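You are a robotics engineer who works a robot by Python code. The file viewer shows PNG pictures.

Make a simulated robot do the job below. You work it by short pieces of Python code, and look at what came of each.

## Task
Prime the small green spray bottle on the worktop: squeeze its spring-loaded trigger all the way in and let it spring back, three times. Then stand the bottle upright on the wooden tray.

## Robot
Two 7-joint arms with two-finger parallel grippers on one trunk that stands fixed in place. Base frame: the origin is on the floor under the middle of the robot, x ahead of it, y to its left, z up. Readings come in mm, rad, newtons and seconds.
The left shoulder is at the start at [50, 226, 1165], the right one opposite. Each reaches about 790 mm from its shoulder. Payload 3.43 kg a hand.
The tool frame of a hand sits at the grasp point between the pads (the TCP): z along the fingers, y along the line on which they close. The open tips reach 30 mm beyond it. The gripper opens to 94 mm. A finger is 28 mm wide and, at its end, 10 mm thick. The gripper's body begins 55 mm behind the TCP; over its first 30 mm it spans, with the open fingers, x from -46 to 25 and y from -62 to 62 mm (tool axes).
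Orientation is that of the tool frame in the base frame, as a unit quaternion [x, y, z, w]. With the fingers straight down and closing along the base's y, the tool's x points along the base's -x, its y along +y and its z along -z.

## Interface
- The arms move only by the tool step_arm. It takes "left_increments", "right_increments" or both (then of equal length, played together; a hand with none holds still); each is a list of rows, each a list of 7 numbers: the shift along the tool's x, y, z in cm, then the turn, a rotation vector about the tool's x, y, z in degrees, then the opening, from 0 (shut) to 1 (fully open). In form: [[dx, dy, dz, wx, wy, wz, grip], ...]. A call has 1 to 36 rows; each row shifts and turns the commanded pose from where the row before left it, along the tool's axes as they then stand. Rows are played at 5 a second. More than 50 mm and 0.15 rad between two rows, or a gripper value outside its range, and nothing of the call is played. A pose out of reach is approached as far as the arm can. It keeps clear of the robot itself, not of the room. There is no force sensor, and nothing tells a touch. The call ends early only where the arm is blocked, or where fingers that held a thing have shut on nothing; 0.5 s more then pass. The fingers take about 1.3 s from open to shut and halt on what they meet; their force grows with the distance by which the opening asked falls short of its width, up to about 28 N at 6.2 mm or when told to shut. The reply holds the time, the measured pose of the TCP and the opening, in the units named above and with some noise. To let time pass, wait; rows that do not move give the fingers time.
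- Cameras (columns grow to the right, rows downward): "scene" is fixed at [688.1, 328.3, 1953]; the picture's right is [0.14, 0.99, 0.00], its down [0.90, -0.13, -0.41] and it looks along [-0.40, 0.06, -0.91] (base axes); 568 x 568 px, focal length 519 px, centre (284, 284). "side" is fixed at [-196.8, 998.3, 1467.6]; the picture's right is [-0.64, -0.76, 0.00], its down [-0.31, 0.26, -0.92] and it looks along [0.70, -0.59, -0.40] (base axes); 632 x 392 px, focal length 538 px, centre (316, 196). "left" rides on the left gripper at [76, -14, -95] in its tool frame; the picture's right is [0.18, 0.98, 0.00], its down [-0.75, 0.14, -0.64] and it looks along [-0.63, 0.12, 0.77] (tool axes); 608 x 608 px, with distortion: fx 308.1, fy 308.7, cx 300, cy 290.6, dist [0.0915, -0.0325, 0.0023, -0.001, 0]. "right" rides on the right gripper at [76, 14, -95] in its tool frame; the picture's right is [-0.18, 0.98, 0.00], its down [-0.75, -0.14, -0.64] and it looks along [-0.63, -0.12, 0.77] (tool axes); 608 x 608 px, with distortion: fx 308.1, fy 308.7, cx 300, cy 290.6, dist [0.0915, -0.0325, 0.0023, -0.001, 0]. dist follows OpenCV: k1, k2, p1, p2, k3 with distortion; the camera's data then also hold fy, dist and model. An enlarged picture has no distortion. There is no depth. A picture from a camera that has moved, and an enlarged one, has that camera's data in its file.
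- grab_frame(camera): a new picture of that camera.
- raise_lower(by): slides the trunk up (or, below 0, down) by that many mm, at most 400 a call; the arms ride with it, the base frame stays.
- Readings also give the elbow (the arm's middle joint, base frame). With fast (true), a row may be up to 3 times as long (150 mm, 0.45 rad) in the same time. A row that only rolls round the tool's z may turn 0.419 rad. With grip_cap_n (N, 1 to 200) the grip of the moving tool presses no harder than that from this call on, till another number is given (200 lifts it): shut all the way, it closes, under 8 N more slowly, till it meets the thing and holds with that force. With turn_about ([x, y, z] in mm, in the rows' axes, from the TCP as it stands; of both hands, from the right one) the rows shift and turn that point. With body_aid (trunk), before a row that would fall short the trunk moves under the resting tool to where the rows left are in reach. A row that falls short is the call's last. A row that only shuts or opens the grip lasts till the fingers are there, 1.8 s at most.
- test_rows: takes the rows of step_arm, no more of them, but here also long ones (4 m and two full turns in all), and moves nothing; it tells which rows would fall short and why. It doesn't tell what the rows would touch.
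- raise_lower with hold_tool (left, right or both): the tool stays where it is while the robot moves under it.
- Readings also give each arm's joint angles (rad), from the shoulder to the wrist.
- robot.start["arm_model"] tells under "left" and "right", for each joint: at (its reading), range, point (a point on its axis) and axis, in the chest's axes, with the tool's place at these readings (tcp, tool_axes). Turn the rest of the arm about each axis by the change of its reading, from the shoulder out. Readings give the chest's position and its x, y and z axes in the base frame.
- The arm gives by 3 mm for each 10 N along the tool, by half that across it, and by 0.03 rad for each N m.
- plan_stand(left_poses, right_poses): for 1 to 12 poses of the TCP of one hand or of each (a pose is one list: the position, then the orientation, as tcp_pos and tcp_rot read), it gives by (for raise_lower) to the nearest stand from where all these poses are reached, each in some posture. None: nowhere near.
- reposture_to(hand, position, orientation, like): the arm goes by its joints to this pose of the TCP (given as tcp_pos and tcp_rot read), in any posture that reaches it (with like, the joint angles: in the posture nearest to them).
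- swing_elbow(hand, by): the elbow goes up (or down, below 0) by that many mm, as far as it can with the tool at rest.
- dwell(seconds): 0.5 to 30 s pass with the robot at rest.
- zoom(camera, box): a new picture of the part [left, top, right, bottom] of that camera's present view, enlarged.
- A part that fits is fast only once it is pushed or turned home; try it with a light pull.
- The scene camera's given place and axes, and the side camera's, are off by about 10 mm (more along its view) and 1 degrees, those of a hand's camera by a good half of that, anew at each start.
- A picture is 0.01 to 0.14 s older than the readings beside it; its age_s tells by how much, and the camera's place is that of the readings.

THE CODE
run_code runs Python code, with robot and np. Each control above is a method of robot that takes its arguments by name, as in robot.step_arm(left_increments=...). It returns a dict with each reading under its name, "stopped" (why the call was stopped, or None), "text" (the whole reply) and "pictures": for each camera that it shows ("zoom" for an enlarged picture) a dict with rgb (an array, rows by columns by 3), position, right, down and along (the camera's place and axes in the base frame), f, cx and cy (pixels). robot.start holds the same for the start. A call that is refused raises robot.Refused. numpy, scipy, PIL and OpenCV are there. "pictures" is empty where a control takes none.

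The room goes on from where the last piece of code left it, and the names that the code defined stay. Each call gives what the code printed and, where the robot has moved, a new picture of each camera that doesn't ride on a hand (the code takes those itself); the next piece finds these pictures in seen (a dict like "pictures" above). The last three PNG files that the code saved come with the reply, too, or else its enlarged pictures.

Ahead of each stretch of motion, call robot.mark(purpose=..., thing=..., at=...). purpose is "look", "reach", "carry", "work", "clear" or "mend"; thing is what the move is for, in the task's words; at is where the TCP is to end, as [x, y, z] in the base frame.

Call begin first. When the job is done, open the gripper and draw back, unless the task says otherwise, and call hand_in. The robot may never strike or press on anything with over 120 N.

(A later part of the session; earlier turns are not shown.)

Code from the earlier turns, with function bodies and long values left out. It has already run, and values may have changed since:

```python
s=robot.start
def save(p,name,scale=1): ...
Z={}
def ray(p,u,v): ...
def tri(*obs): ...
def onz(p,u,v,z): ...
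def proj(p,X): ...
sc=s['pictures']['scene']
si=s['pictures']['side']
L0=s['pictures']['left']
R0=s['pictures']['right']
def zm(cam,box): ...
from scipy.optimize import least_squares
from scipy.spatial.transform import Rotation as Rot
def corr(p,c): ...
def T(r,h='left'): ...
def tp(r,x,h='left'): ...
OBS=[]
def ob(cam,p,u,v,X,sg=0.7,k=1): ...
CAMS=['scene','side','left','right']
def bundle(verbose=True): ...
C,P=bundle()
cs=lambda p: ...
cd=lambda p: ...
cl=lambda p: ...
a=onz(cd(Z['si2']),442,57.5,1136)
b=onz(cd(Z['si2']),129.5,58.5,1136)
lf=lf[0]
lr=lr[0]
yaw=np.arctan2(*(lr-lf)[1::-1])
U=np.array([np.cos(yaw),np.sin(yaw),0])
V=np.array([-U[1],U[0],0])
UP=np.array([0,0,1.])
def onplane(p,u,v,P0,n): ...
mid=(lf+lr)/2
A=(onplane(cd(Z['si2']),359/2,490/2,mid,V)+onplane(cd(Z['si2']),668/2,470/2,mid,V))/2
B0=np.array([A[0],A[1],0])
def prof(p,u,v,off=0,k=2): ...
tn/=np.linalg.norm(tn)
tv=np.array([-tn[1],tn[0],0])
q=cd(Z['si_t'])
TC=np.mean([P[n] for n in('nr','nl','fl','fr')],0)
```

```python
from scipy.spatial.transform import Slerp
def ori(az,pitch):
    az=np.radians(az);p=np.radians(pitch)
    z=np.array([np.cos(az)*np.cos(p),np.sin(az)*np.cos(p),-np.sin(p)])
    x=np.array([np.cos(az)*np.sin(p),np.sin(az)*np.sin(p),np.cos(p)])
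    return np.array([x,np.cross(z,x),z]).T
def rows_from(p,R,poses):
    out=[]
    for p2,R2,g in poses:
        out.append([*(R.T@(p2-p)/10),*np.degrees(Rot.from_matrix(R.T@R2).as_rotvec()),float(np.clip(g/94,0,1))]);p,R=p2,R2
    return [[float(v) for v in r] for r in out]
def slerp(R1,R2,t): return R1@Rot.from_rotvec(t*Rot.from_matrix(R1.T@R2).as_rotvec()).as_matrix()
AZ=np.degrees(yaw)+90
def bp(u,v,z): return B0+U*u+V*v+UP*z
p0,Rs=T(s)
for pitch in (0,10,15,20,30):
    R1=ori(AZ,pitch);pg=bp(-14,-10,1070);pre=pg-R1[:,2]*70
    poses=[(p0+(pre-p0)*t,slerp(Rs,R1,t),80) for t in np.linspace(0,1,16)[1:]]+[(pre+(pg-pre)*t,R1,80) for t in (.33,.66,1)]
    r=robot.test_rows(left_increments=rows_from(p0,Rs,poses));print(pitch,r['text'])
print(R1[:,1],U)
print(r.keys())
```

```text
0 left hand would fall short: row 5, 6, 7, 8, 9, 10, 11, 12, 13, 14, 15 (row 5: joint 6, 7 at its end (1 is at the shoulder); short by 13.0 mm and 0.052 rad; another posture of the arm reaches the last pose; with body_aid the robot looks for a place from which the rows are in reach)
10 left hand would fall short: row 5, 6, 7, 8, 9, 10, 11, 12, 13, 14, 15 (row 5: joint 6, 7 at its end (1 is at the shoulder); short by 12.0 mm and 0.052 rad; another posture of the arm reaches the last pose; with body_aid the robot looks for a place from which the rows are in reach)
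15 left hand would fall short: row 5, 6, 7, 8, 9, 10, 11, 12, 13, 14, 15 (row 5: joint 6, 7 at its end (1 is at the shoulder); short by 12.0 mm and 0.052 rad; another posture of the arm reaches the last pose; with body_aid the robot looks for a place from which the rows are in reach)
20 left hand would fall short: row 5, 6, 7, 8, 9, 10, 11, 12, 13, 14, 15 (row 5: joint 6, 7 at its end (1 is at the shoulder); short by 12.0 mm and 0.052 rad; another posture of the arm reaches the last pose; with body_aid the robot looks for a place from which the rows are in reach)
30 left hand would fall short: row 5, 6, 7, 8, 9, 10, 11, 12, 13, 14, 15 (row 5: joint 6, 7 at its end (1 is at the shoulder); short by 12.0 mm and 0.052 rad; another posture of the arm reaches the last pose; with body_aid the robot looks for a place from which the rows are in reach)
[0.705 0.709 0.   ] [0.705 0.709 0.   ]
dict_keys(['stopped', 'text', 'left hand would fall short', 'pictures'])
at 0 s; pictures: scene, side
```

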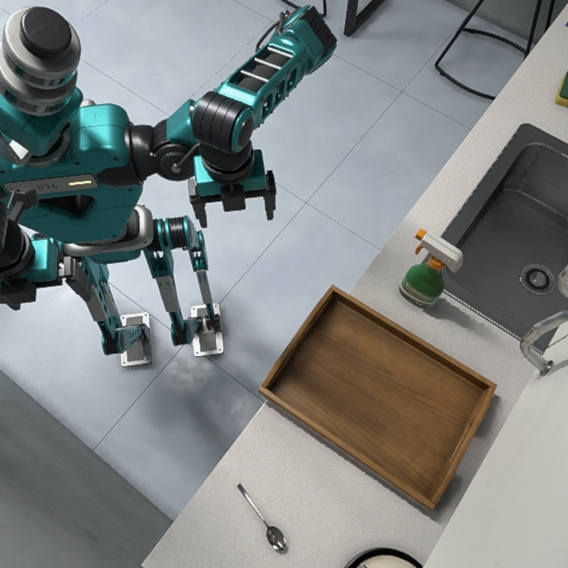

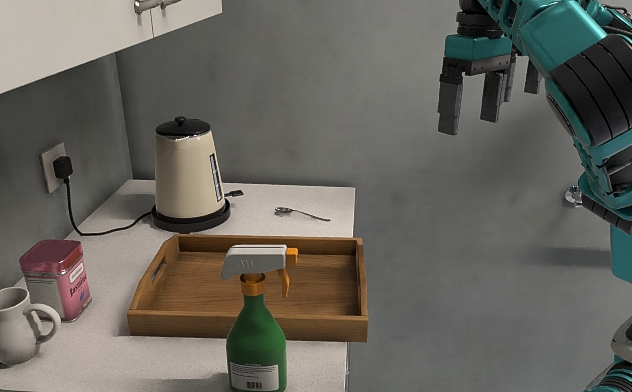

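```python
AM=s['arm_model']
def fk(q,h='left',chest=np.array(s['chest position'])):
    m=AM[h];R=np.eye(3);t=np.zeros(3);pts=[];axs=[]
    for i in range(7):
        a=np.array(m['axis'][i]);a=a/np.linalg.norm(a);c=np.array(m['point'][i])
        pts.append(R@c+t+chest);axs.append(R@a)
        Ri=Rot.from_rotvec(a*(q[i]-m['at'][i])).as_matrix()
        t=t+R@(c-Ri@c);R=R@Ri
    return R@np.array(m['tcp'])+t+chest,R@np.array(m['tool_axes']).T,np.array(pts),np.array(axs)
def ik(p,R,q0,h='left',chest=np.array(s['chest position']),w=0.01,marg=0.0):
    lo,hi=np.array(AM[h]['range']).T
    def f(q):
        a,b,_,_=fk(q,h,chest);return np.r_[a-p,200*Rot.from_matrix(b@R.T).as_rotvec(),w*(q-q0)]
    def J(q):
        a,b,pts,ax=fk(q,h,chest);return np.vstack([np.cross(ax,a-pts).T,200*ax.T,w*np.eye(7)])
    so=least_squares(f,np.clip(q0,lo+marg+1e-3,hi-marg-1e-3),J,bounds=(lo+marg,hi-marg),max_nfev=80)
    return so.x,np.linalg.norm(so.fun[:6])
lo,hi=np.array(AM['left']['range']).T
rng=np.random.default_rng(0)
q0=np.array(s['left_joint angles'])
for flip in (0,1):
  for pitch in (0,15,30):
    R1=ori(AZ,pitch)@Rot.from_rotvec([0,0,np.pi*flip]).as_matrix();pg=bp(-14,-10,1070)
    sols=[]
    for k in range(40):
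        q,e=ik(pg,R1,rng.uniform(lo,hi))
        if e<.5: sols.append((min(np.min(q-lo),np.min(hi-q)),q))
    sols.sort(key=lambda x:-x[0]);print('flip',flip,'pitch',pitch,len(sols))
    for m,q in sols[:8]: print('  ',round(m,2),q.round(2),fk(q)[2][3].round())
```

```text
flip 0 pitch 0 27
   0.58 [0.86 0.18 0.92 1.3  1.05 1.34 1.19] [283. 295. 980.]
   0.51 [ 1.68  0.11  2.05  1.3  -0.5   1.09  2.06] [ 350.  275. 1189.]
   0.5 [ 1.68  0.1   2.04  1.3  -0.49  1.09  2.06] [ 350.  274. 1188.]
   0.48 [ 1.71  0.12  2.09  1.3  -0.56  1.11  2.09] [ 349.  279. 1196.]
   0.48 [ 1.62  0.07  1.96  1.3  -0.37  1.06  1.99] [ 352.  266. 1171.]
   0.46 [ 1.58  0.06  1.91  1.3  -0.29  1.05  1.94] [ 353.  262. 1160.]
   0.44 [ 0.69  0.34  0.65  1.3  -1.77 -1.57 -2.03] [242. 339. 957.]
   0.44 [ 1.51  0.04  1.8   1.3  -0.14  1.03  1.85] [ 352.  256. 1140.]
flip 0 pitch 15 32
   0.53 [0.9  0.23 0.84 1.34 1.33 1.48 1.02] [288. 310. 993.]
   0.51 [1.1  0.1  1.11 1.34 1.02 1.26 1.12] [ 322.  274. 1035.]
   0.5 [0.88 0.25 0.81 1.34 1.37 1.51 1.02] [284. 315. 990.]
   0.48 [1.17 0.07 1.2  1.34 0.91 1.19 1.16] [ 331.  266. 1052.]
   0.47 [1.18 0.07 1.22 1.34 0.88 1.18 1.18] [ 333.  264. 1056.]
   0.46 [0.85 0.28 0.77 1.34 1.42 1.55 1.01] [276. 323. 985.]
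   0.46 [1.22 0.06 1.27 1.34 0.82 1.15 1.21] [ 336.  261. 1066.]
   0.46 [ 1.87  0.14  2.11  1.34 -0.43  1.01  1.96] [ 339.  283. 1242.]
flip 0 pitch 30 32
   0.54 [1.2  0.14 1.11 1.37 1.2  1.35 0.96] [ 332.  285. 1064.]
   0.51 [ 1.26  0.11  1.19  1.37 -2.04 -1.28 -2.15] [ 339.  277. 1081.]
   0.49 [1.31 0.09 1.25 1.37 1.03 1.24 1.02] [ 343.  272. 1093.]
   0.49 [1.06 0.23 0.93 1.37 1.41 1.51 0.92] [ 311.  309. 1031.]
   0.49 [1.05 0.23 0.93 1.37 1.41 1.52 0.92] [ 311.  309. 1030.]
   0.49 [ 1.33  0.09  1.27  1.37 -2.13 -1.23 -2.11] [ 344.  271. 1097.]
   0.47 [1.76 0.07 1.8  1.37 0.27 0.95 1.43] [ 348.  267. 1216.]
   0.47 [1.39 0.07 1.35 1.37 0.91 1.17 1.07] [ 348.  266. 1115.]
flip 1 pitch 0 28
   0.56 [ 0.89  0.16  0.96  1.3   1.01  1.31 -1.93] [288. 290. 985.]
   0.48 [ 1.63  0.08  1.97  1.3  -0.39  1.07 -1.14] [ 352.  268. 1174.]
   0.44 [ 1.14  0.04  1.31  1.3   0.56  1.11 -1.71] [ 328.  258. 1042.]
   0.43 [ 1.21  0.03  1.41  1.3   0.42  1.07 -1.64] [ 335.  253. 1060.]
   0.43 [ 1.45  0.03  1.73  1.3  -0.03  1.03 -1.36] [ 351.  253. 1124.]
   0.42 [ 0.68  0.36  0.63  1.3  -1.74 -1.58  1.11] [239. 343. 956.]
   0.38 [ 0.65  0.39  0.58  1.3  -1.69 -1.63  1.1 ] [232. 352. 955.]
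   0.37 [ 0.65  0.4   0.57  1.3  -1.67 -1.64  1.1 ] [230. 354. 954.]
flip 1 pitch 15 29
   0.46 [ 1.22  0.05  1.28  1.34  0.81  1.15 -1.93] [ 337.  261. 1066.]
   0.44 [ 1.27  0.04  1.34  1.34  0.73  1.11 -1.89] [ 341.  257. 1079.]
   0.44 [ 1.62  0.04  1.78  1.34  0.09  0.97 -1.51] [ 353.  256. 1174.]
   0.42 [ 1.41  0.02  1.51  1.34  0.49  1.03 -1.76] [ 350.  252. 1116.]
   0.39 [ 0.81  0.33  0.7   1.34 -1.64 -1.61  1.  ] [266. 335. 979.]
   0.39 [ 0.8   0.33  0.7   1.34 -1.64 -1.62  1.  ] [265. 336. 979.]
   0.39 [ 0.8   0.33  0.69  1.34  1.51  1.62 -2.14] [265. 337. 979.]
   0.34 [ 1.95  0.19  2.23  1.34  2.53 -1.07  2.06] [ 329.  299. 1263.]
flip 1 pitch 30 29
   0.48 [ 1.05  0.23  0.92  1.36 -1.72 -1.53  0.91] [ 309.  311. 1028.]
   0.48 [ 1.78  0.08  1.82  1.37  0.23  0.95 -1.69] [ 347.  268. 1221.]
   0.45 [ 1.59  0.05  1.59  1.37  0.59  1.03 -1.9 ] [ 353.  261. 1170.]
   0.43 [ 2.03  0.19  2.14  1.36 -0.31  0.96 -1.34] [ 320.  298. 1286.]
   0.39 [ 2.06  0.21  2.18  1.36 -0.38  0.97 -1.3 ] [ 315.  303. 1293.]
   0.29 [-0.6   2.19 -0.07  1.36 -1.66  1.72 -0.85] [ 166.  473. 1299.]
   0.26 [ 2.16  0.28  2.3   1.37  2.55 -1.03  1.97] [ 298.  323. 1313.]
   0.25 [ 2.17  0.29  2.32  1.37  2.52 -1.04  1.99] [ 295.  326. 1315.]
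at 0 s; pictures: none, as the robot has not moved
```

```python
for flip in (1,):
  for pitch in (0,10,15,20,25,30):
    R1=ori(AZ,pitch)@Rot.from_rotvec([0,0,np.pi*flip]).as_matrix();pg=bp(-14,-10,1070);pre=pg-R1[:,2]*70
    for dz in (0,-100,70):
        best=None
        for mg in (.4,.3,.25,.2,.15,.1,.05,0):
            q,e=ik(pg,R1,np.array([-0.6,2.19,-0.07,1.36,-1.66,1.72,-0.85]),chest=np.array([0.6,-.4,1164+dz]),marg=mg)
            if e<.5: best=(mg,q.round(2));break
        print(pitch,dz,best)
    poses=[(p0+(pre-p0)*t,slerp(Rs,R1,t),80) for t in np.linspace(0,1,22)[1:]]+[(pre+(pg-pre)*t,R1,80) for t in (.33,.66,1)]
    r=robot.test_rows(left_increments=rows_from(p0,Rs,poses));print(pitch,r['text'])
# cabinet
print(tri((sc,423,568),(si,222,13)))
print('handle',tri((sc,545,370),(si,140,10)))
```

```text
0 0 (0.15, array([-0.97,  2.37, -0.11,  1.3 , -1.73,  1.84, -0.72]))
0 -100 (0.1, array([-0.68,  2.42, -0.21,  1.35, -1.8 ,  1.9 , -0.91]))
0 70 None
0 every row is in reach
10 0 (0.2, array([-0.85,  2.32, -0.09,  1.33, -1.71,  1.79, -0.76]))
10 -100 (0.15, array([-0.59,  2.39, -0.19,  1.34, -1.73,  1.86, -0.95]))
10 70 (0.05, array([-1.09,  2.3 ,  0.01,  1.25, -1.67,  1.72, -0.66]))
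10 every row is in reach
15 0 (0.25, array([-0.79,  2.3 , -0.1 ,  1.34, -1.68,  1.76, -0.77]))
15 -100 (0.15, array([-0.54,  2.36, -0.16,  1.34, -1.72,  1.86, -0.97]))
15 70 (0.1, array([-1.03,  2.27,  0.02,  1.28, -1.67,  1.7 , -0.67]))
15 every row is in reach
20 0 (0.25, array([-0.72,  2.26, -0.07,  1.35, -1.69,  1.76, -0.8 ]))
20 -100 (0.15, array([-0.5 ,  2.33, -0.14,  1.33, -1.7 ,  1.85, -1.  ]))
20 70 (0.15, array([-0.96,  2.17,  0.11,  1.3 , -1.75,  1.73, -0.7 ]))
20 every row is in reach
25 0 (0.3, array([-0.66,  2.25, -0.1 ,  1.36, -1.64,  1.71, -0.82]))
25 -100 (0.2, array([-0.46,  2.34, -0.16,  1.32, -1.63,  1.81, -1.02]))
25 70 (0.25, array([-0.89,  2.2 ,  0.01,  1.32, -1.65,  1.64, -0.71]))
25 every row is in reach
30 0 (0.3, array([-0.6 ,  2.21, -0.08,  1.36, -1.64,  1.71, -0.84]))
30 -100 (0.2, array([-0.41,  2.31, -0.13,  1.3 , -1.61,  1.81, -1.04]))
30 70 (0.3, array([-0.82,  2.15,  0.03,  1.34, -1.67,  1.64, -0.74]))
30 every row is in reach
(array([ 748.5,  447.7, 1376.7]), [9.8, 9.8])
handle (array([ 589.1,  649.6, 1394.4]), [16.5, 16.5])
at 0 s; pictures: scene, side
```

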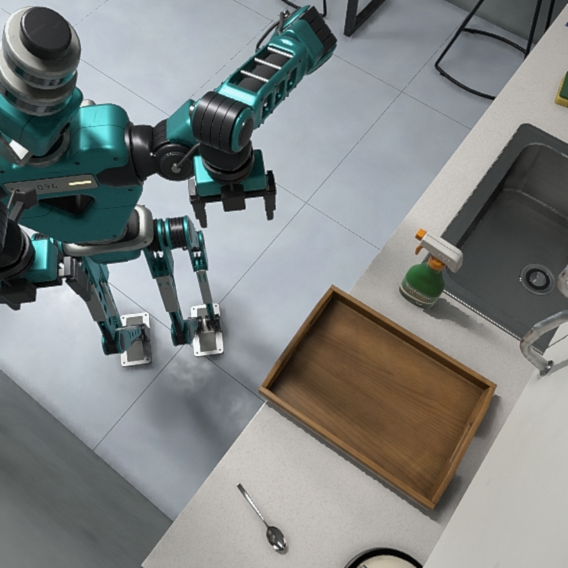

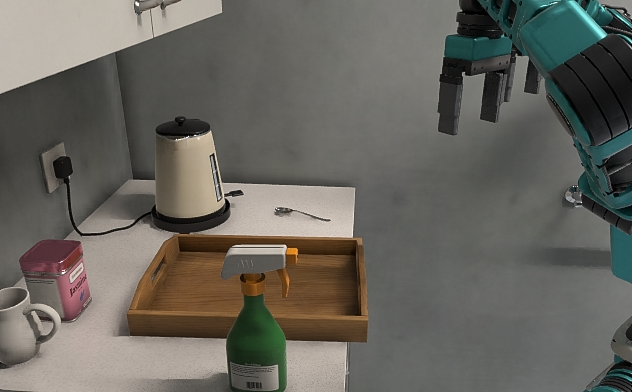

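```python
FL=Rot.from_rotvec([0,0,np.pi]).as_matrix()
PIT=10
RG=ori(AZ,PIT)@FL;ZG=RG[:,2]
def tcp_for(u,zc,along=13): return bp(u,0,zc)-ZG*along
pg=tcp_for(-14.6,1069);pre=pg-ZG*50
def trap(n,a=.25):
    t=np.linspace(0,1,n+1)[1:];v=1/(1-a)
    return np.where(t<a,v*t*t/(2*a),np.where(t>1-a,1-v*(1-t)**2/(2*a),v*(t-a/2)))
def bez(Pts,t):
    Pts=[np.array(p,float) for p in Pts]
    while len(Pts)>1: Pts=[a+(b-a)*t for a,b in zip(Pts,Pts[1:])]
    return Pts[0]
ts=trap(23,.2)
appr=[(bez([p0,p0+(pre-p0)*.4+[20,0,10],pre-ZG*70,pre],t),slerp(Rs,RG,t),94 if t<.6 else 78) for t in ts]
rw=rows_from(p0,Rs,appr);print(np.max([np.linalg.norm(r[:3]) for r in rw]),np.radians(np.max([np.linalg.norm(r[3:6]) for r in rw])))
print(robot.test_rows(left_increments=rw)['text'])
def boxpts(x,y,z,n=5): return np.array(np.meshgrid(np.linspace(*x,n),np.linspace(*y,n),np.linspace(*z,n))).reshape(3,-1).T
HP=np.vstack([boxpts((-14,14),(39,62),(-55,30)),boxpts((-14,14),(-62,-39),(-55,30)),boxpts((-60,40),(-70,70),(-190,-55)),boxpts((50,100),(-40,15),(-120,-70))])
BPt=np.vstack([boxpts((-58,40),(-17,17),(1040,1140),8),boxpts((-42,42),(-30,30),(915,1040),8)])@np.array([U,V,UP])+B0
for p,R,g in appr[8:]:
    W=HP@R.T+p;print(p.round(),round(np.min(np.linalg.norm(W[:,None]-BPt[None],axis=2))),round(W[:,2].min()))
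# later carry
pc=tcp_for(0,1076,15)
for az2 in (AZ,AZ-25,AZ-45):
    R2=ori(az2,PIT)@FL;pe=np.array([TC[0],TC[1],1085])-R2[:,2]*15
    poses=appr+[(pg,RG,78),(pc+UP*70,RG,30),((pc+pe)/2+UP*70,slerp(RG,R2,.5),30),(pe+UP*60,R2,30),(pe,R2,30),(pe-R2[:,2]*60,R2,45),(pe-R2[:,2]*90+UP*100,R2,45)]
    print(az2,robot.test_rows(left_increments=rows_from(p0,Rs,poses))['text'])
```

```text
2.5404117266674207 0.1385309598499267
every row is in reach
[ 314.  456. 1184.] 120 1128
[ 322.  475. 1171.] 104 1114
[ 330.  493. 1159.] 88 1102
[ 336.  511. 1147.] 74 1091
[ 342.  528. 1136.] 62 1081
[ 347.  545. 1125.] 52 1071
[ 350.  560. 1115.] 44 1052
[ 352.  575. 1106.] 38 1035
[ 353.  588. 1098.] 33 1021
[ 351.  601. 1091.] 28 1010
[ 348.  611. 1086.] 23 1001
[ 344.  619. 1083.] 19 997
[ 341.  624. 1081.] 17 995
[ 338.  626. 1080.] 15 994
[ 338.  627. 1080.] 14 994
135.18744462956255 left hand would fall short: row 27, 28, 29, 30 (row 27: joint 2, 6 at its end (1 is at the shoulder); short by 101.0 mm and 0.0 rad; no clear posture reaches the last pose from here; with body_aid the robot looks for a place from which the rows are in reach)
110.18744462956255 left hand would fall short: row 28, 29, 30 (row 28: joint 1, 2 at its end (1 is at the shoulder); short by 19.0 mm and 0.0 rad; another posture of the arm reaches the last pose; with body_aid the robot looks for a place from which the rows are in reach)
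90.18744462956255 every row is in reach
at 0 s; pictures: scene, side
```

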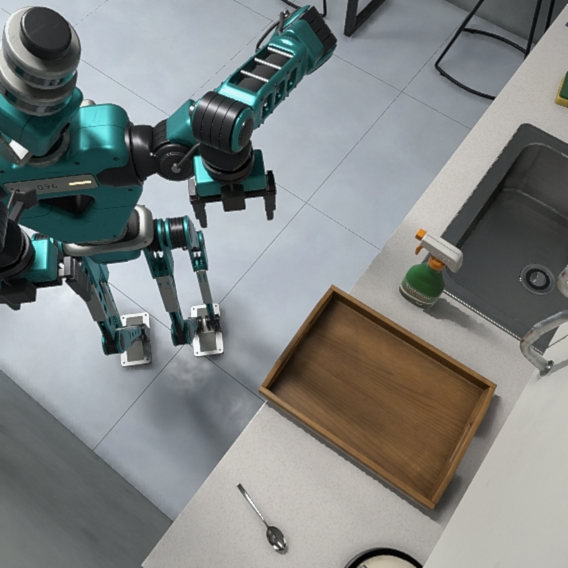

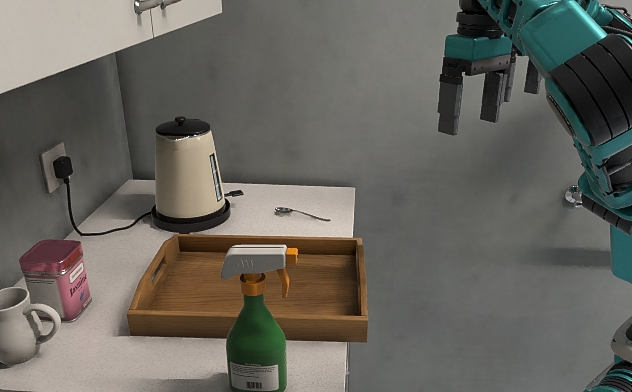

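```python
robot.mark(purpose='reach',thing='trigger of the green spray bottle',at=[float(x) for x in pg])
cmd=[p0,Rs,94]
def go(poses,**kw):
    global cmd,last
    r=robot.step_arm(left_increments=rows_from(cmd[0],cmd[1],poses),**kw)
    cmd=list(poses[-1]);last=r
    p,R=T(r)
    print('t',r['time_s'],'stopped',r['stopped'],'pos',p,'err uvz',np.array([U,V,UP])@(p-cmd[0]),'rot err',np.degrees(Rot.from_matrix(cmd[1].T@R).as_rotvec()),'grip',r['left_grip_width'],'q',r['left_joint angles'],'chest',r['chest position'])
    return r
r1=go(appr)
print(r1['text'],r1['pictures'].keys())
Z['si4']=zm('side',[195,228,335,315]);save(Z['si4'],'a.png',2)
Z['sc4']=zm('scene',[375,215,475,315]);save(Z['sc4'],'b.png',2)
Z['l4']=robot.grab_frame(camera='left')['pictures']['left'];save(Z['l4'],'c.png',2)
```

```text
t 4.9 stopped None pos [ 338.1  627.6 1078.2] err uvz [ 0.667  0.013 -1.74 ] rot err [ 0.064 -0.052  0.293] grip 77.9 q [-0.92, 2.4, 0.021, 1.286, -1.644, 1.873, -0.764] chest [0.7, -0.4, 1163.7]
time_s: 4.9
left_tcp_pos: [338.1, 627.6, 1078.2]
left_tcp_rot: [0.707, -0.294, -0.595, -0.244]
left_grip_width: 77.9
left_joint angles: [-0.92, 2.4, 0.021, 1.286, -1.644, 1.873, -0.764]
left_elbow: [239.8, 433.1, 1284.6]
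right_tcp_pos: [345.5, 32.8, 1249.5]
right_tcp_rot: [0.0, 1.0, 0.0, 0.0]
right_grip_width: 94.0
right_joint angles: [2.091, 0.098, -1.269, 1.426, -1.07, 1.951, -1.632]
right_elbow: [310.4, -233.3, 1322.7]
left joints allow a turn about the tool's z of: [2.094, -3.665]
trunk travel left (down, up): [-192.0, 74.0]
chest position: [0.7, -0.4, 1163.7]
chest axes: [[1.0, 0.0, -0.0001], [0.0, 1.0, -0.0001], [0.0001, 0.0001, 1.0]] dict_keys([])
at 5 s; pictures: scene, side, a.png, b.png, c.png
```

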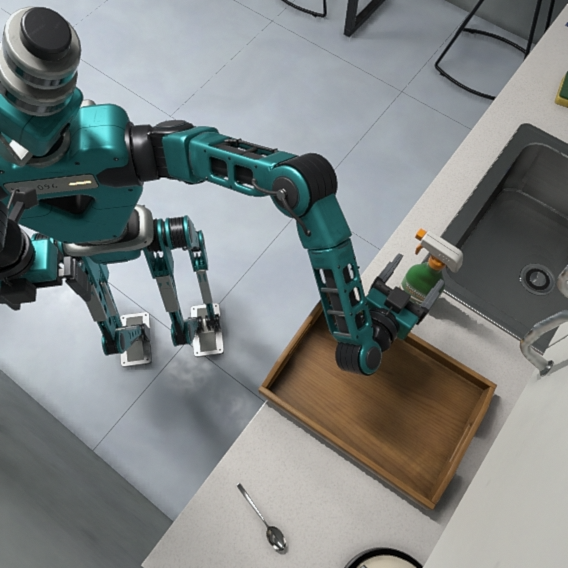

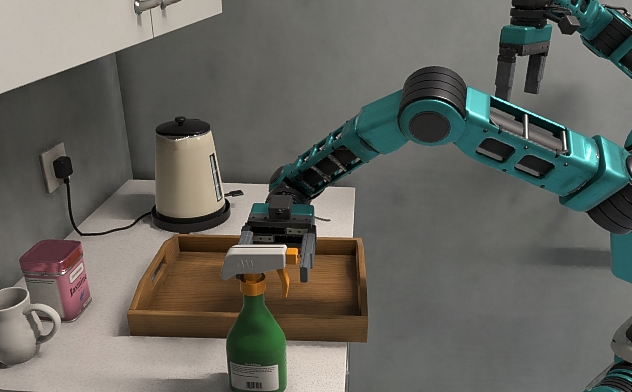

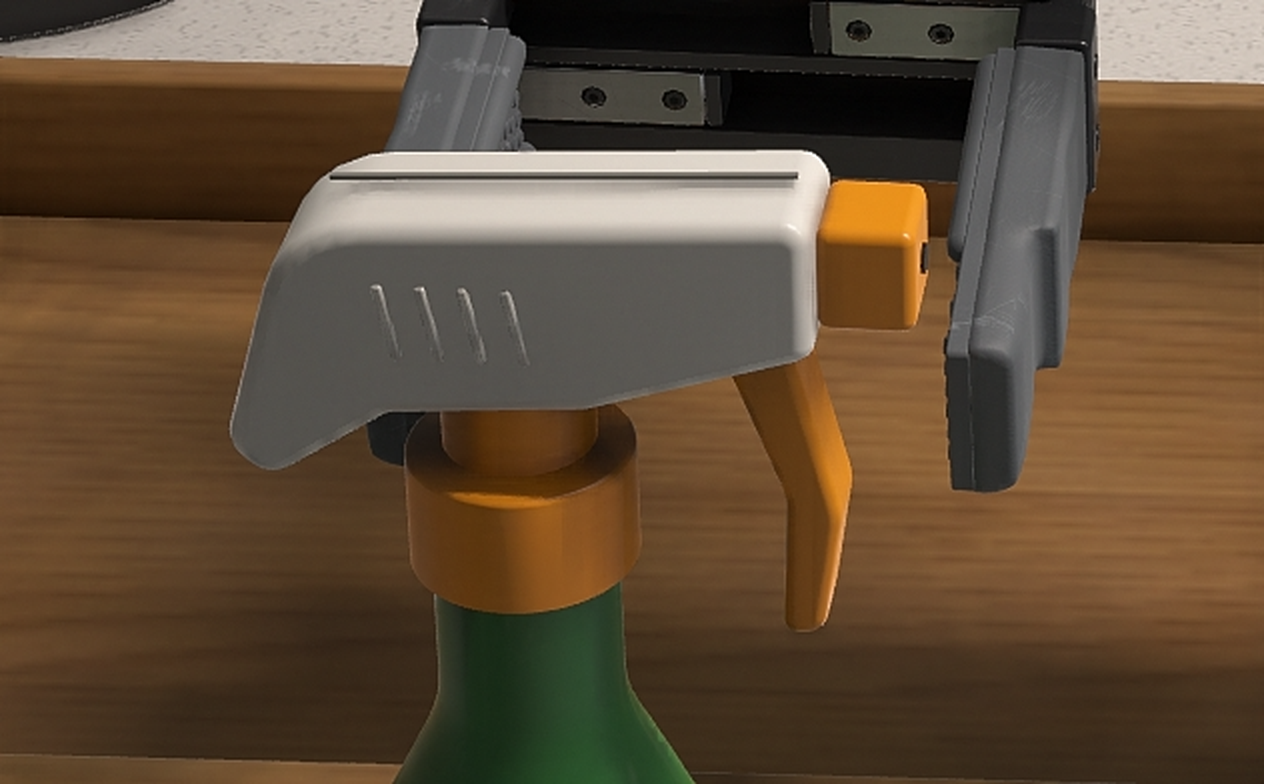

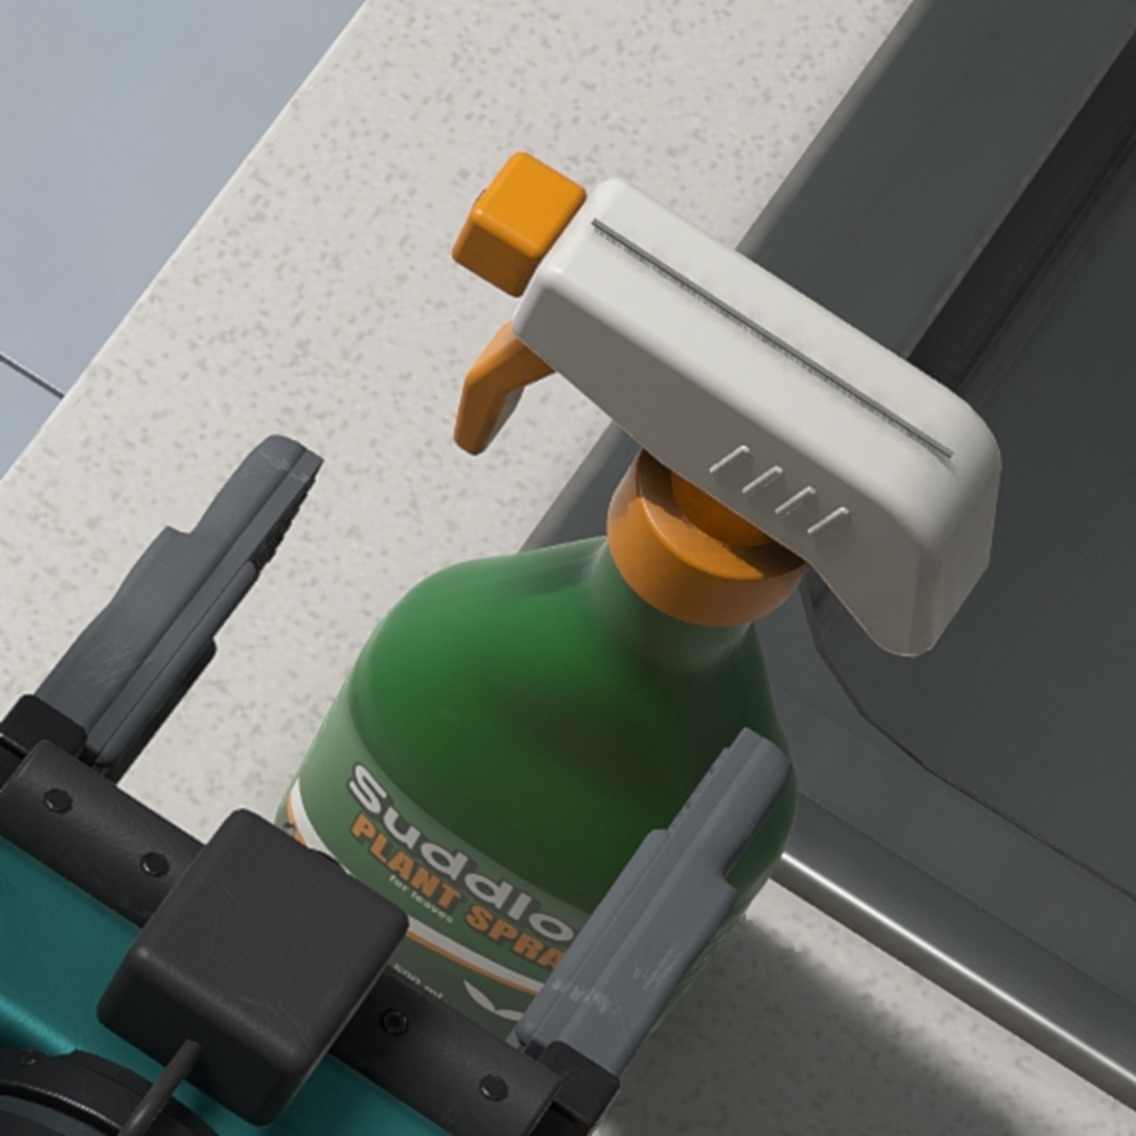

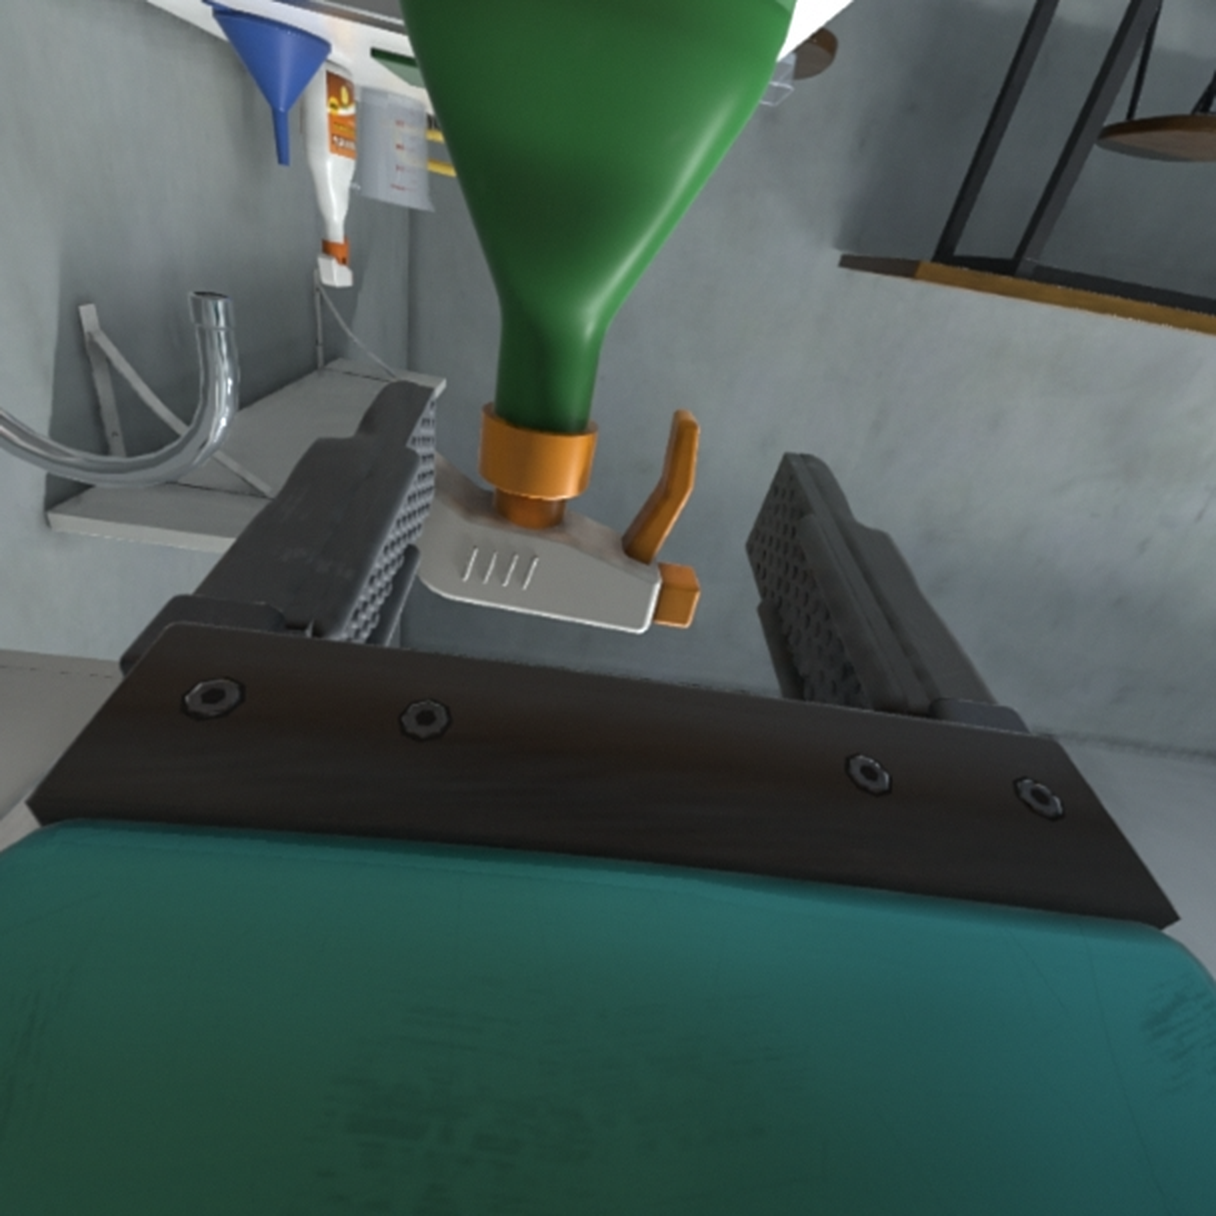

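```python
def uvz(X): return (np.array([U,V,UP])@(np.array(X)-B0)).round(1)
X,e=tri((cs(Z['sc4']),161,228.5),(cd(Z['si4']),474,172.5));print('front tip top',uvz(X),e,'model',uvz(tp(r1,[-12,39,30])))
X,e=tri((cs(Z['sc4']),161,228.5),(cd(Z['si4']),474,172.5),(cl(Z['l4']),373,274));print('front tip top',uvz(X),e)
X,e=tri((cl(Z['l4']),392.5,226.5),(cd(Z['si4']),476,244));print('front tip bot',uvz(X),e,'model',uvz(tp(r1,[12,39,30])))
print('rear tip',uvz(onz(cs(Z['sc4']),373,364,1084)),uvz(tp(r1,[-12,-39,30])))
X,e=tri((cl(Z['l4']),341,205.5),(cd(Z['si4']),403,313),(cs(Z['sc4']),235,225));print('trigger tip',uvz(X),e)
print('collar from hand cam',[prof(cl(Z['l4']),*a) for a in [(483,410),(598,428),(480,465),(590,482),(694,487),(697,420)]])
Z['l5']=zm('left',[200,150,420,370]);save(Z['l5'],'c.png',2)
```

```text
front tip top [ -57.   -34.4 1091.3] [0.3, 0.3] model [ -52.8  -30.3 1085. ]
front tip top [ -55.3  -32.2 1088.7] [2.4, 3.6, 5.2]
front tip bot [ -53.5  -37.9 1061.2] [4.0, 4.0] model [ -53.   -34.5 1061.4]
rear tip [  22.   -31.1 1084. ] [  25.2  -30.5 1084.6]
trigger tip [ -37.7   -1.8 1062.5] [4.9, 2.1, 3.0]
collar from hand cam [(np.float64(20.2), np.float64(1071.0)), (np.float64(-11.2), np.float64(1070.4)), (np.float64(19.8), np.float64(1086.5)), (np.float64(-11.7), np.float64(1086.2)), (np.float64(-41.8), np.float64(1082.7)), (np.float64(-37.7), np.float64(1063.7))]
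at 5 s; pictures: c.png
```

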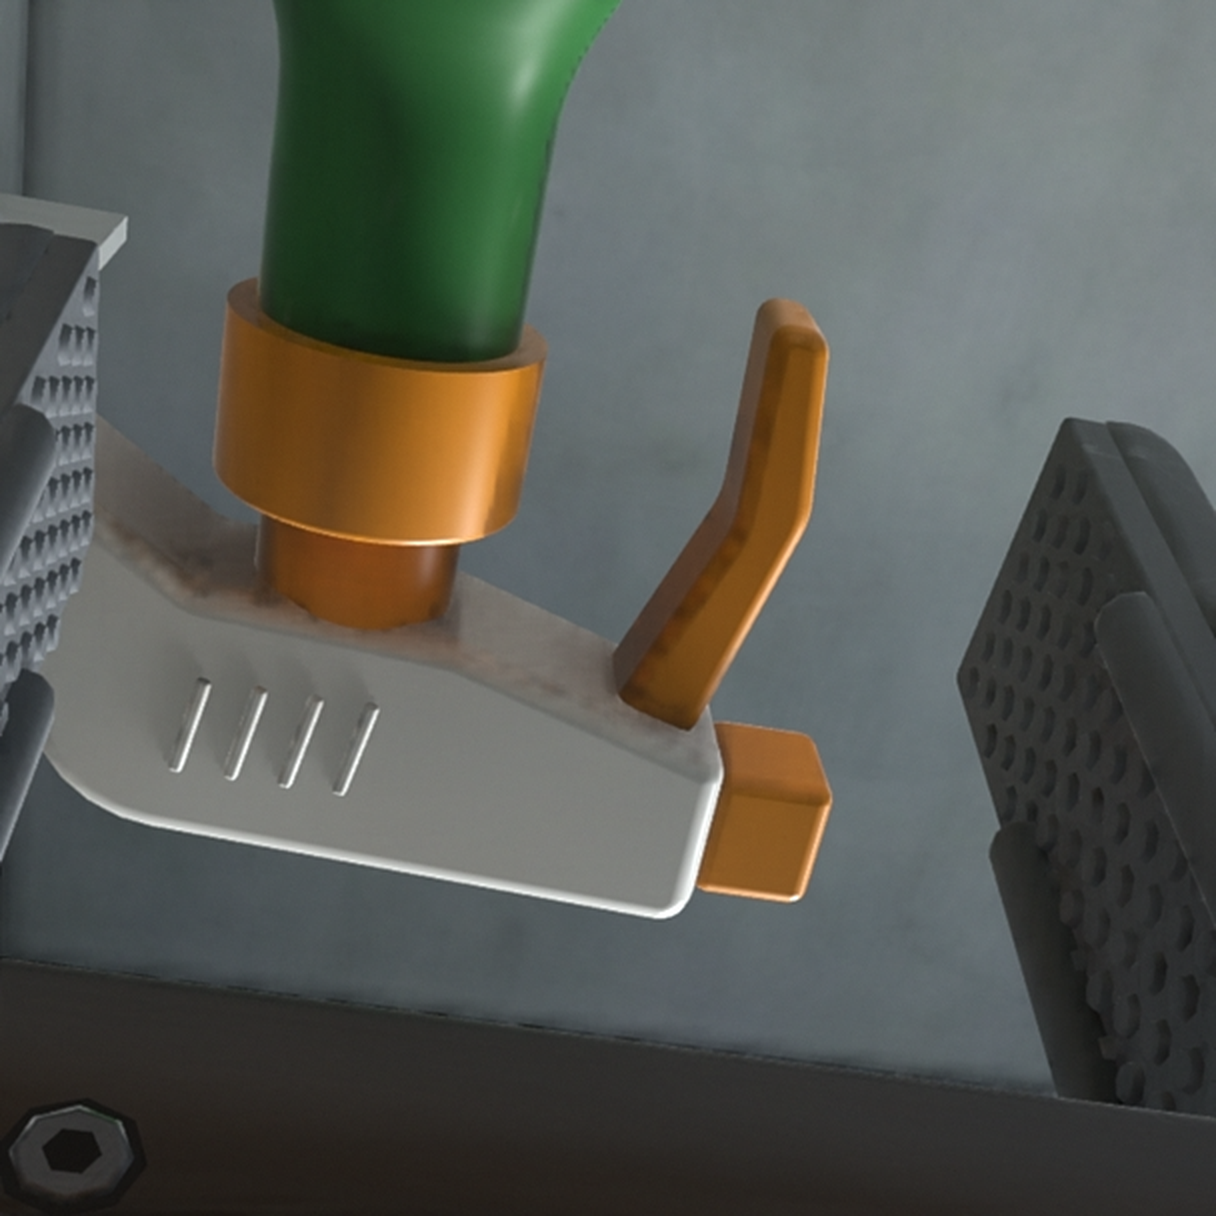

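```python
ft=tp(r1,[-12,39,30]);fb=tp(r1,[12,39,30]);rt=tp(r1,[-12,-39,30]);rb=tp(r1,[12,-39,30])
ob('scene',Z['sc4'],322,457,ft,.5,2);ob('side',Z['si4'],948,345,ft,.7,2);ob('left',Z['l5'],957,680,ft,.5,2)
ob('side',Z['si4'],952,488,fb,.5,2);ob('left',Z['l5'],1067,417,fb,.5,2)
ob('scene',Z['sc4'],746,728,rt,.5,2);ob('left',Z['l5'],99,242,rb,.5,2)
for n,a,b in [('r1t',(575,560),(339,793)),('r1b',(535,588),(372,706)),('r4t',(702,637),(175,770)),('r4b',(660,665),(204,682))]:
    ob('scene',Z['sc2'],*a,n,.4,2);ob('left',Z['l5'],*b,n,.4,2)
import inspect
def bundle(verbose=True):
    names=sorted({o[4] for o in OBS if isinstance(o[4],str)})
    X0=[tri(*[(o[1],o[2],o[3]) for o in OBS if isinstance(o[4],str) and o[4]==n])[0] for n in names]
    def res(x):
        C={c:x[6*i:6*i+6] for i,c in enumerate(CAMS)};P=dict(zip(names,x[24:].reshape(-1,3)));r=[]
        for cam,p,u,v,X,sg in OBS:
            o,d=ray(corr(p,C[cam]),u,v);XX=P[X] if isinstance(X,str) else X
            r+=list(np.cross(XX-o,d)/sg)
        for c in CAMS:
            k=1 if c in('scene','side') else .55
            r+=list(C[c]/(k*np.array([10,10,15,.017,.017,.017])))
        zs=np.array([P[n][2] for n in('nr','nl','fl','fr','nri','nli','fli','fri')]);r+=list((zs-zs.mean())/1.0)
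        return np.array(r)
    so=least_squares(res,np.r_[np.zeros(24),np.ravel(X0)],x_scale='jac',loss='soft_l1',max_nfev=40)
    C={c:so.x[6*i:6*i+6] for i,c in enumerate(CAMS)};P=dict(zip(names,so.x[24:].reshape(-1,3)))
    if verbose:
        for c in CAMS: print(c,C[c][:3],np.degrees(C[c][3:]))
        for n in names: print(n,P[n].round(1))
        rr=res(so.x)[:3*len(OBS)].reshape(-1,3)
        print([(o[0],o[4] if isinstance(o[4],str) else 'k',round(float(np.linalg.norm(r)*o[5]),1)) for o,r in zip(OBS,rr)])
    return C,P
C,P=bundle()
B0old=B0.copy()
lf=tri((cs(Z['sc2']),387/2,278/2),(cd(Z['si2']),442,57.5))[0];lr=tri((cs(Z['sc2']),834/2,568/2),(cd(Z['si2']),129.5,58.5))[0]
print('yaw',np.degrees(np.arctan2(*(lr-lf)[1::-1])),uvz(lf),uvz(lr))
mid=(lf+lr)/2
A=(onplane(cd(Z['si2']),359/2,490/2,mid,V)+onplane(cd(Z['si2']),668/2,470/2,mid,V))/2;print('collar top centre',A,uvz(A))
B0=np.array([A[0],A[1],0])
q=cd(Z['si2'])
for n,u,v,off in [('collar bot front',520,700,16.5),('collar top front',515,553,16.5),('tail bottom',185,506,11),('knee near',935,560,5),('tip front',918,715,4),('tip rear',868,715,4)]: print(n,prof(q,u,v,off))
q=cl(Z['l5'])
for n,u,v,off in [('collar L',226,300,0),('collar R',547,350,0),('collar bot near',385,368,-16.5),('collar top near',385,543,-16.5),('knee',812,515,-3),('tip',827,345,-3)]: print('hand',n,prof(q,u,v,off))
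print([uvz(P[n]) for n in('r1t','r1b','r4t','r4b')])
q=cd(Z['si_t'])
print('tray bottom',onplane(q,1179/2,711/2,P['nr'],tv),onplane(q,73/2,680/2,P['nr'],tv))
print('tray floor',onplane(q,303/2,288/2,P['fli'],tv),onplane(q,1127/2,305/2,P['fri'],tv))
TC=np.mean([P[n] for n in('nr','nl','fl','fr')],0);print(TC)
```

```text
scene [ 2.44  -6.318  1.453] [-0.786  0.535 -0.037]
side [-1.662  6.707 -5.954] [ 0.019 -0.166 -0.2  ]
left [-0.91   6.095  0.216] [ 0.613 -0.024 -0.188]
right [ 3.221 -1.451 -3.521] [-1.869  0.717  0.26 ]
cc [742.   76.5 910.2]
fl [726.  601.8 953.1]
fli [712.  601.3 953. ]
fr [471.2 321.4 953.2]
fri [470.2 336.9 953. ]
lf [ 275.4  657.7 1135.3]
lr [ 322.2  704.1 1131.5]
nl [527.9 781.7 952.4]
nli [529.1 767.4 952.7]
nr [273.3 501.7 953.6]
nri [286.9 501.8 953. ]
r1b [ 309.3  675.1 1109.9]
r1t [ 310.9  676.6 1120.9]
r4b [ 321.9  687.8 1110. ]
r4t [ 323.5  689.4 1121. ]
sp [634.2 262.1 911.2]
tt [ 277.5  656.3 1059.3]
[('scene', 'nr', 0.2), ('side', 'nr', 0.7), ('left', 'nr', 0.6), ('scene', 'nl', 0.2), ('side', 'nl', 0.2), ('left', 'nl', 0.5), ('scene', 'fl', 0.5), ('side', 'fl', 0.5), ('scene', 'fr', 0.4), ('side', 'fr', 0.1), ('left', 'fr', 0.6), ('scene', 'nri', 0.3), ('side', 'nri', 0.2), ('left', 'nri', 0.4), ('scene', 'fri', 0.4), ('side', 'fri', 0.4), ('left', 'fri', 0.2), ('scene', 'fli', 0.4), ('side', 'fli', 0.4), ('scene', 'nli', 0.2), ('side', 'nli', 0.3), ('scene', 'lf', 0.0), ('side', 'lf', 0.0), ('scene', 'lr', 0.2), ('side', 'lr', 0.2), ('scene', 'tt', 0.6), ('side', 'tt', 0.6), ('scene', 'cc', 0.7), ('side', 'cc', 2.1), ('right', 'cc', 1.3), ('scene', 'sp', 0.5), ('side', 'sp', 0.5), ('scene', 'k', 0.7), ('scene', 'k', 1.8), ('side', 'k', 1.5), ('side', 'k', 0.5), ('side', 'k', 1.6), ('side', 'k', 0.5), ('side', 'k', 1.7), ('left', 'k',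 1.6), ('left', 'k', 1.8), ('left', 'k', 1.2), ('right', 'k', 0.3), ('right', 'k', 0.2), ('right', 'k', 0.6), ('scene', 'k', 1.3), ('side', 'k', 3.1), ('left', 'k', 1.8), ('side', 'k', 0.4), ('left', 'k', 0.9), ('scene', 'k', 1.3), ('left', 'k', 1.0), ('scene', 'r1t', 0.1), ('left', 'r1t', 0.1), ('scene', 'r1b', 0.2), ('left', 'r1b', 0.2), ('scene', 'r4t', 0.2), ('left', 'r4t', 0.2), ('scene', 'r4b', 0.1), ('left', 'r4b', 0.2)]
yaw 45.30837043211684 [ -37.     3.6 1135.3] [  28.7    3.7 1131.8]
collar top centre [ 304.314  686.802 1088.789] [   4.3    3.7 1088.8]
collar bot front (np.float64(-3.2), np.float64(1072.2))
collar top front (np.float64(-3.5), np.float64(1090.5))
tail bottom (np.float64(32.9), np.float64(1090.7))
knee near (np.float64(-46.1), np.float64(1084.6))
tip front (np.float64(-43.7), np.float64(1064.3))
tip rear (np.float64(-38.3), np.float64(1063.9))
hand collar L (np.float64(15.5), np.float64(1073.2))
hand collar R (np.float64(-17.0), np.float64(1072.7))
hand collar bot near (np.float64(-1.3), np.float64(1072.4))
hand collar top near (np.float64(-3.6), np.float64(1089.5))
hand knee (np.float64(-47.4), np.float64(1084.3))
hand tip (np.float64(-44.4), np.float64(1066.5))
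[array([  -2.6,  -11.9, 1120.9]), array([  -4.8,  -11.8, 1109.9]), array([  15.4,  -11.8, 1121. ]), array([  13.1,  -11.8, 1110. ])]
tray bottom [272.542 500.921 909.576] [529.001 782.055 908.845]
tray floor [712.367 601.661 917.983] [469.805 336.546 919.42 ]
[499.609 551.661 953.094]
at 5 s; pictures: none, as the robot has not moved
```

```python
def fixw(X):
    for r,h in ((s,'left'),(s,'right'),(r1,'left')):
        p,R=T(r,h);x=R.T@(X-p)
        if np.linalg.norm(x)<70: x[0]=np.sign(x[0])*14;return p+R@x
OBS[:]=[o if isinstance(o[4],str) else (*o[:4],fixw(o[4]),o[5]) for o in OBS]
C,P=bundle()
lf=tri((cs(Z['sc2']),387/2,278/2),(cd(Z['si2']),442,57.5))[0];lr=tri((cs(Z['sc2']),834/2,568/2),(cd(Z['si2']),129.5,58.5))[0]
print('yaw',np.degrees(np.arctan2(*(lr-lf)[1::-1])),uvz(lf),uvz(lr))
mid=(lf+lr)/2
A=(onplane(cd(Z['si2']),359/2,490/2,mid,V)+onplane(cd(Z['si2']),668/2,470/2,mid,V))/2;print('collar top centre',A,uvz(A))
B0=np.array([A[0],A[1],0])
q=cd(Z['si2'])
for n,u,v,off in [('collar bot front',520,700,16.5),('collar top front',515,553,16.5),('tail bottom',185,506,11),('knee near',935,560,5),('tip front',918,715,4),('tip rear',868,715,4)]: print(n,prof(q,u,v,off))
q=cl(Z['l5'])
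for n,u,v,off in [('collar L',226,300,0),('collar R',547,350,0),('collar bot near',385,368,-16.5),('collar top near',385,543,-16.5),('knee',812,515,-3),('tip',827,345,-3)]: print('hand',n,prof(q,u,v,off))
print([uvz(P[n]) for n in('r1t','r1b','r4t','r4b')])
q=cd(Z['si_t'])
print('tray bottom',onplane(q,1179/2,711/2,P['nr'],tv),onplane(q,73/2,680/2,P['nr'],tv))
print('tray floor',onplane(q,303/2,288/2,P['fli'],tv),onplane(q,1127/2,305/2,P['fri'],tv))
TC=np.mean([P[n] for n in('nr','nl','fl','fr')],0);print(TC, uvz(T(r1)[0]))
```

```text
scene [ 2.302 -3.047 -0.126] [-0.592  0.561 -0.197]
side [-0.27   7.086 -8.929] [-0.    -0.283 -0.254]
left [-1.06   5.506 -1.042] [ 0.595  0.061 -0.19 ]
right [ 3.039 -1.852 -4.319] [-1.925  0.832  0.105]
cc [742.8  78.  909.6]
fl [725.9 603.7 952.4]
fli [711.9 603.1 952.3]
fr [471.3 322.  952.4]
fri [470.2 337.6 952.1]
lf [ 274.4  658.6 1135. ]
lr [ 321.3  705.2 1131.1]
nl [527.1 783.7 951.9]
nli [528.2 769.4 952. ]
nr [272.3 502.5 952.9]
nri [286.  502.6 952.3]
r1b [ 308.5  676.  1109.9]
r1t [ 310.2  677.5 1121. ]
r4b [ 321.2  688.9 1110. ]
r4t [ 322.9  690.4 1121.1]
sp [634.5 263.3 910.3]
tt [ 276.4  657.3 1058.8]
[('scene', 'nr', 0.2), ('side', 'nr', 0.8), ('left', 'nr', 0.6), ('scene', 'nl', 0.1), ('side', 'nl', 0.3), ('left', 'nl', 0.2), ('scene', 'fl', 0.6), ('side', 'fl', 0.6), ('scene', 'fr', 0.2), ('side', 'fr', 0.1), ('left', 'fr', 0.4), ('scene', 'nri', 0.3), ('side', 'nri', 0.1), ('left', 'nri', 0.3), ('scene', 'fri', 0.6), ('side', 'fri', 0.3), ('left', 'fri', 0.3), ('scene', 'fli', 0.3), ('side', 'fli', 0.3), ('scene', 'nli', 0.2), ('side', 'nli', 0.3), ('scene', 'lf', 0.0), ('side', 'lf', 0.0), ('scene', 'lr', 0.2), ('side', 'lr', 0.2), ('scene', 'tt', 0.5), ('side', 'tt', 0.5), ('scene', 'cc', 0.5), ('side', 'cc', 1.8),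 ('right', 'cc', 1.2), ('scene', 'sp', 0.6), ('side', 'sp', 0.6), ('scene', 'k', 0.7), ('scene', 'k', 1.6), ('side', 'k', 0.7), ('side', 'k', 0.1), ('side', 'k', 1.9), ('side', 'k', 0.4), ('side', 'k', 0.6), ('left', 'k', 1.8), ('left', 'k', 1.7), ('left', 'k', 1.0), ('right', 'k', 0.2), ('right', 'k', 0.8), ('right', 'k', 0.5), ('scene', 'k', 1.1), ('side', 'k', 0.6), ('left', 'k', 0.6), ('side', 'k', 0.1), ('left', 'k', 0.2), ('scene', 'k', 1.5), ('left', 'k', 0.5), ('scene', 'r1t', 0.1), ('left', 'r1t', 0.1), ('scene', 'r1b', 0.2), ('left', 'r1b', 0.2), ('scene', 'r4t', 0.1), ('left', 'r4t', 0.2), ('scene', 'r4b', 0.1), ('left', 'r4b', 0.1)]
yaw 45.491797187945885 [ -41.2    1.2 1134.9] [  24.7    1.6 1131.5]
collar top centre [ 303.388  687.826 1088.269] [   0.1    1.4 1088.3]
collar bot front (np.float64(-3.2), np.float64(1071.6))
collar top front (np.float64(-3.6), np.float64(1089.9))
tail bottom (np.float64(33.0), np.float64(1090.1))
knee near (np.float64(-46.2), np.float64(1084.1))
tip front (np.float64(-43.9), np.float64(1063.7))
tip rear (np.float64(-38.4), np.float64(1063.4))
hand collar L (np.float64(15.8), np.float64(1072.7))
hand collar R (np.float64(-17.1), np.float64(1072.2))
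hand collar bot near (np.float64(-1.2), np.float64(1072.0))
hand collar top near (np.float64(-3.5), np.float64(1089.4))
hand knee (np.float64(-48.0), np.float64(1084.0))
hand tip (np.float64(-44.8), np.float64(1066.0))
[array([  -2.5,  -12.1, 1121. ]), array([  -4.8,  -11.9, 1109.9]), array([  15.6,  -12. , 1121.1]), array([  13.3,  -11.9, 1110. ])]
tray bottom [271.54  501.697 908.877] [528.883 783.799 907.431]
tray floor [712.313 603.608 917.115] [469.805 337.217 918.524]
[499.157 552.984 952.401] [ -18.3  -67.1 1078.2]
at 5 s; pictures: none, as the robot has not moved
```

```python
OFF=T(r1)[0]-cmd[0];cmd[0]=cmd[0]+OFF   # keep the book in measured coordinates
ZC=1066.3
pg=tcp_for(-15.3,ZC,12)
robot.mark(purpose='reach',thing='trigger of the green spray bottle',at=[float(x) for x in pg])
a=cmd[0].copy()
r2=go([(a+(pg-a)*t,RG,g) for t,g in zip(trap(6,.3),(78,78,78,78,74,70))])
def look(tag):
    Z['si'+tag]=zm('side',[195,228,335,315]);Z['l'+tag]=zm('left',[170,150,470,450]);Z['sb'+tag]=zm('side',[200,320,316,392])
    save(Z['si'+tag],'a.png',2);save(Z['l'+tag],'b.png',2)
look('A');print(uvz(T(r2)[0]))
```

```text
t 6.4 stopped None pos [ 300.5  668.3 1069.8] err uvz [-0.588  0.104  1.416] rot err [0.246 0.023 0.278] grip 69.7 q [-0.852, 2.307, -0.084, 1.319, -1.721, 1.792, -0.771] chest [0.5, -0.4, 1163.7]
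[ -15.9  -11.7 1069.8]
at 6 s; pictures: scene, side, a.png, b.png
```

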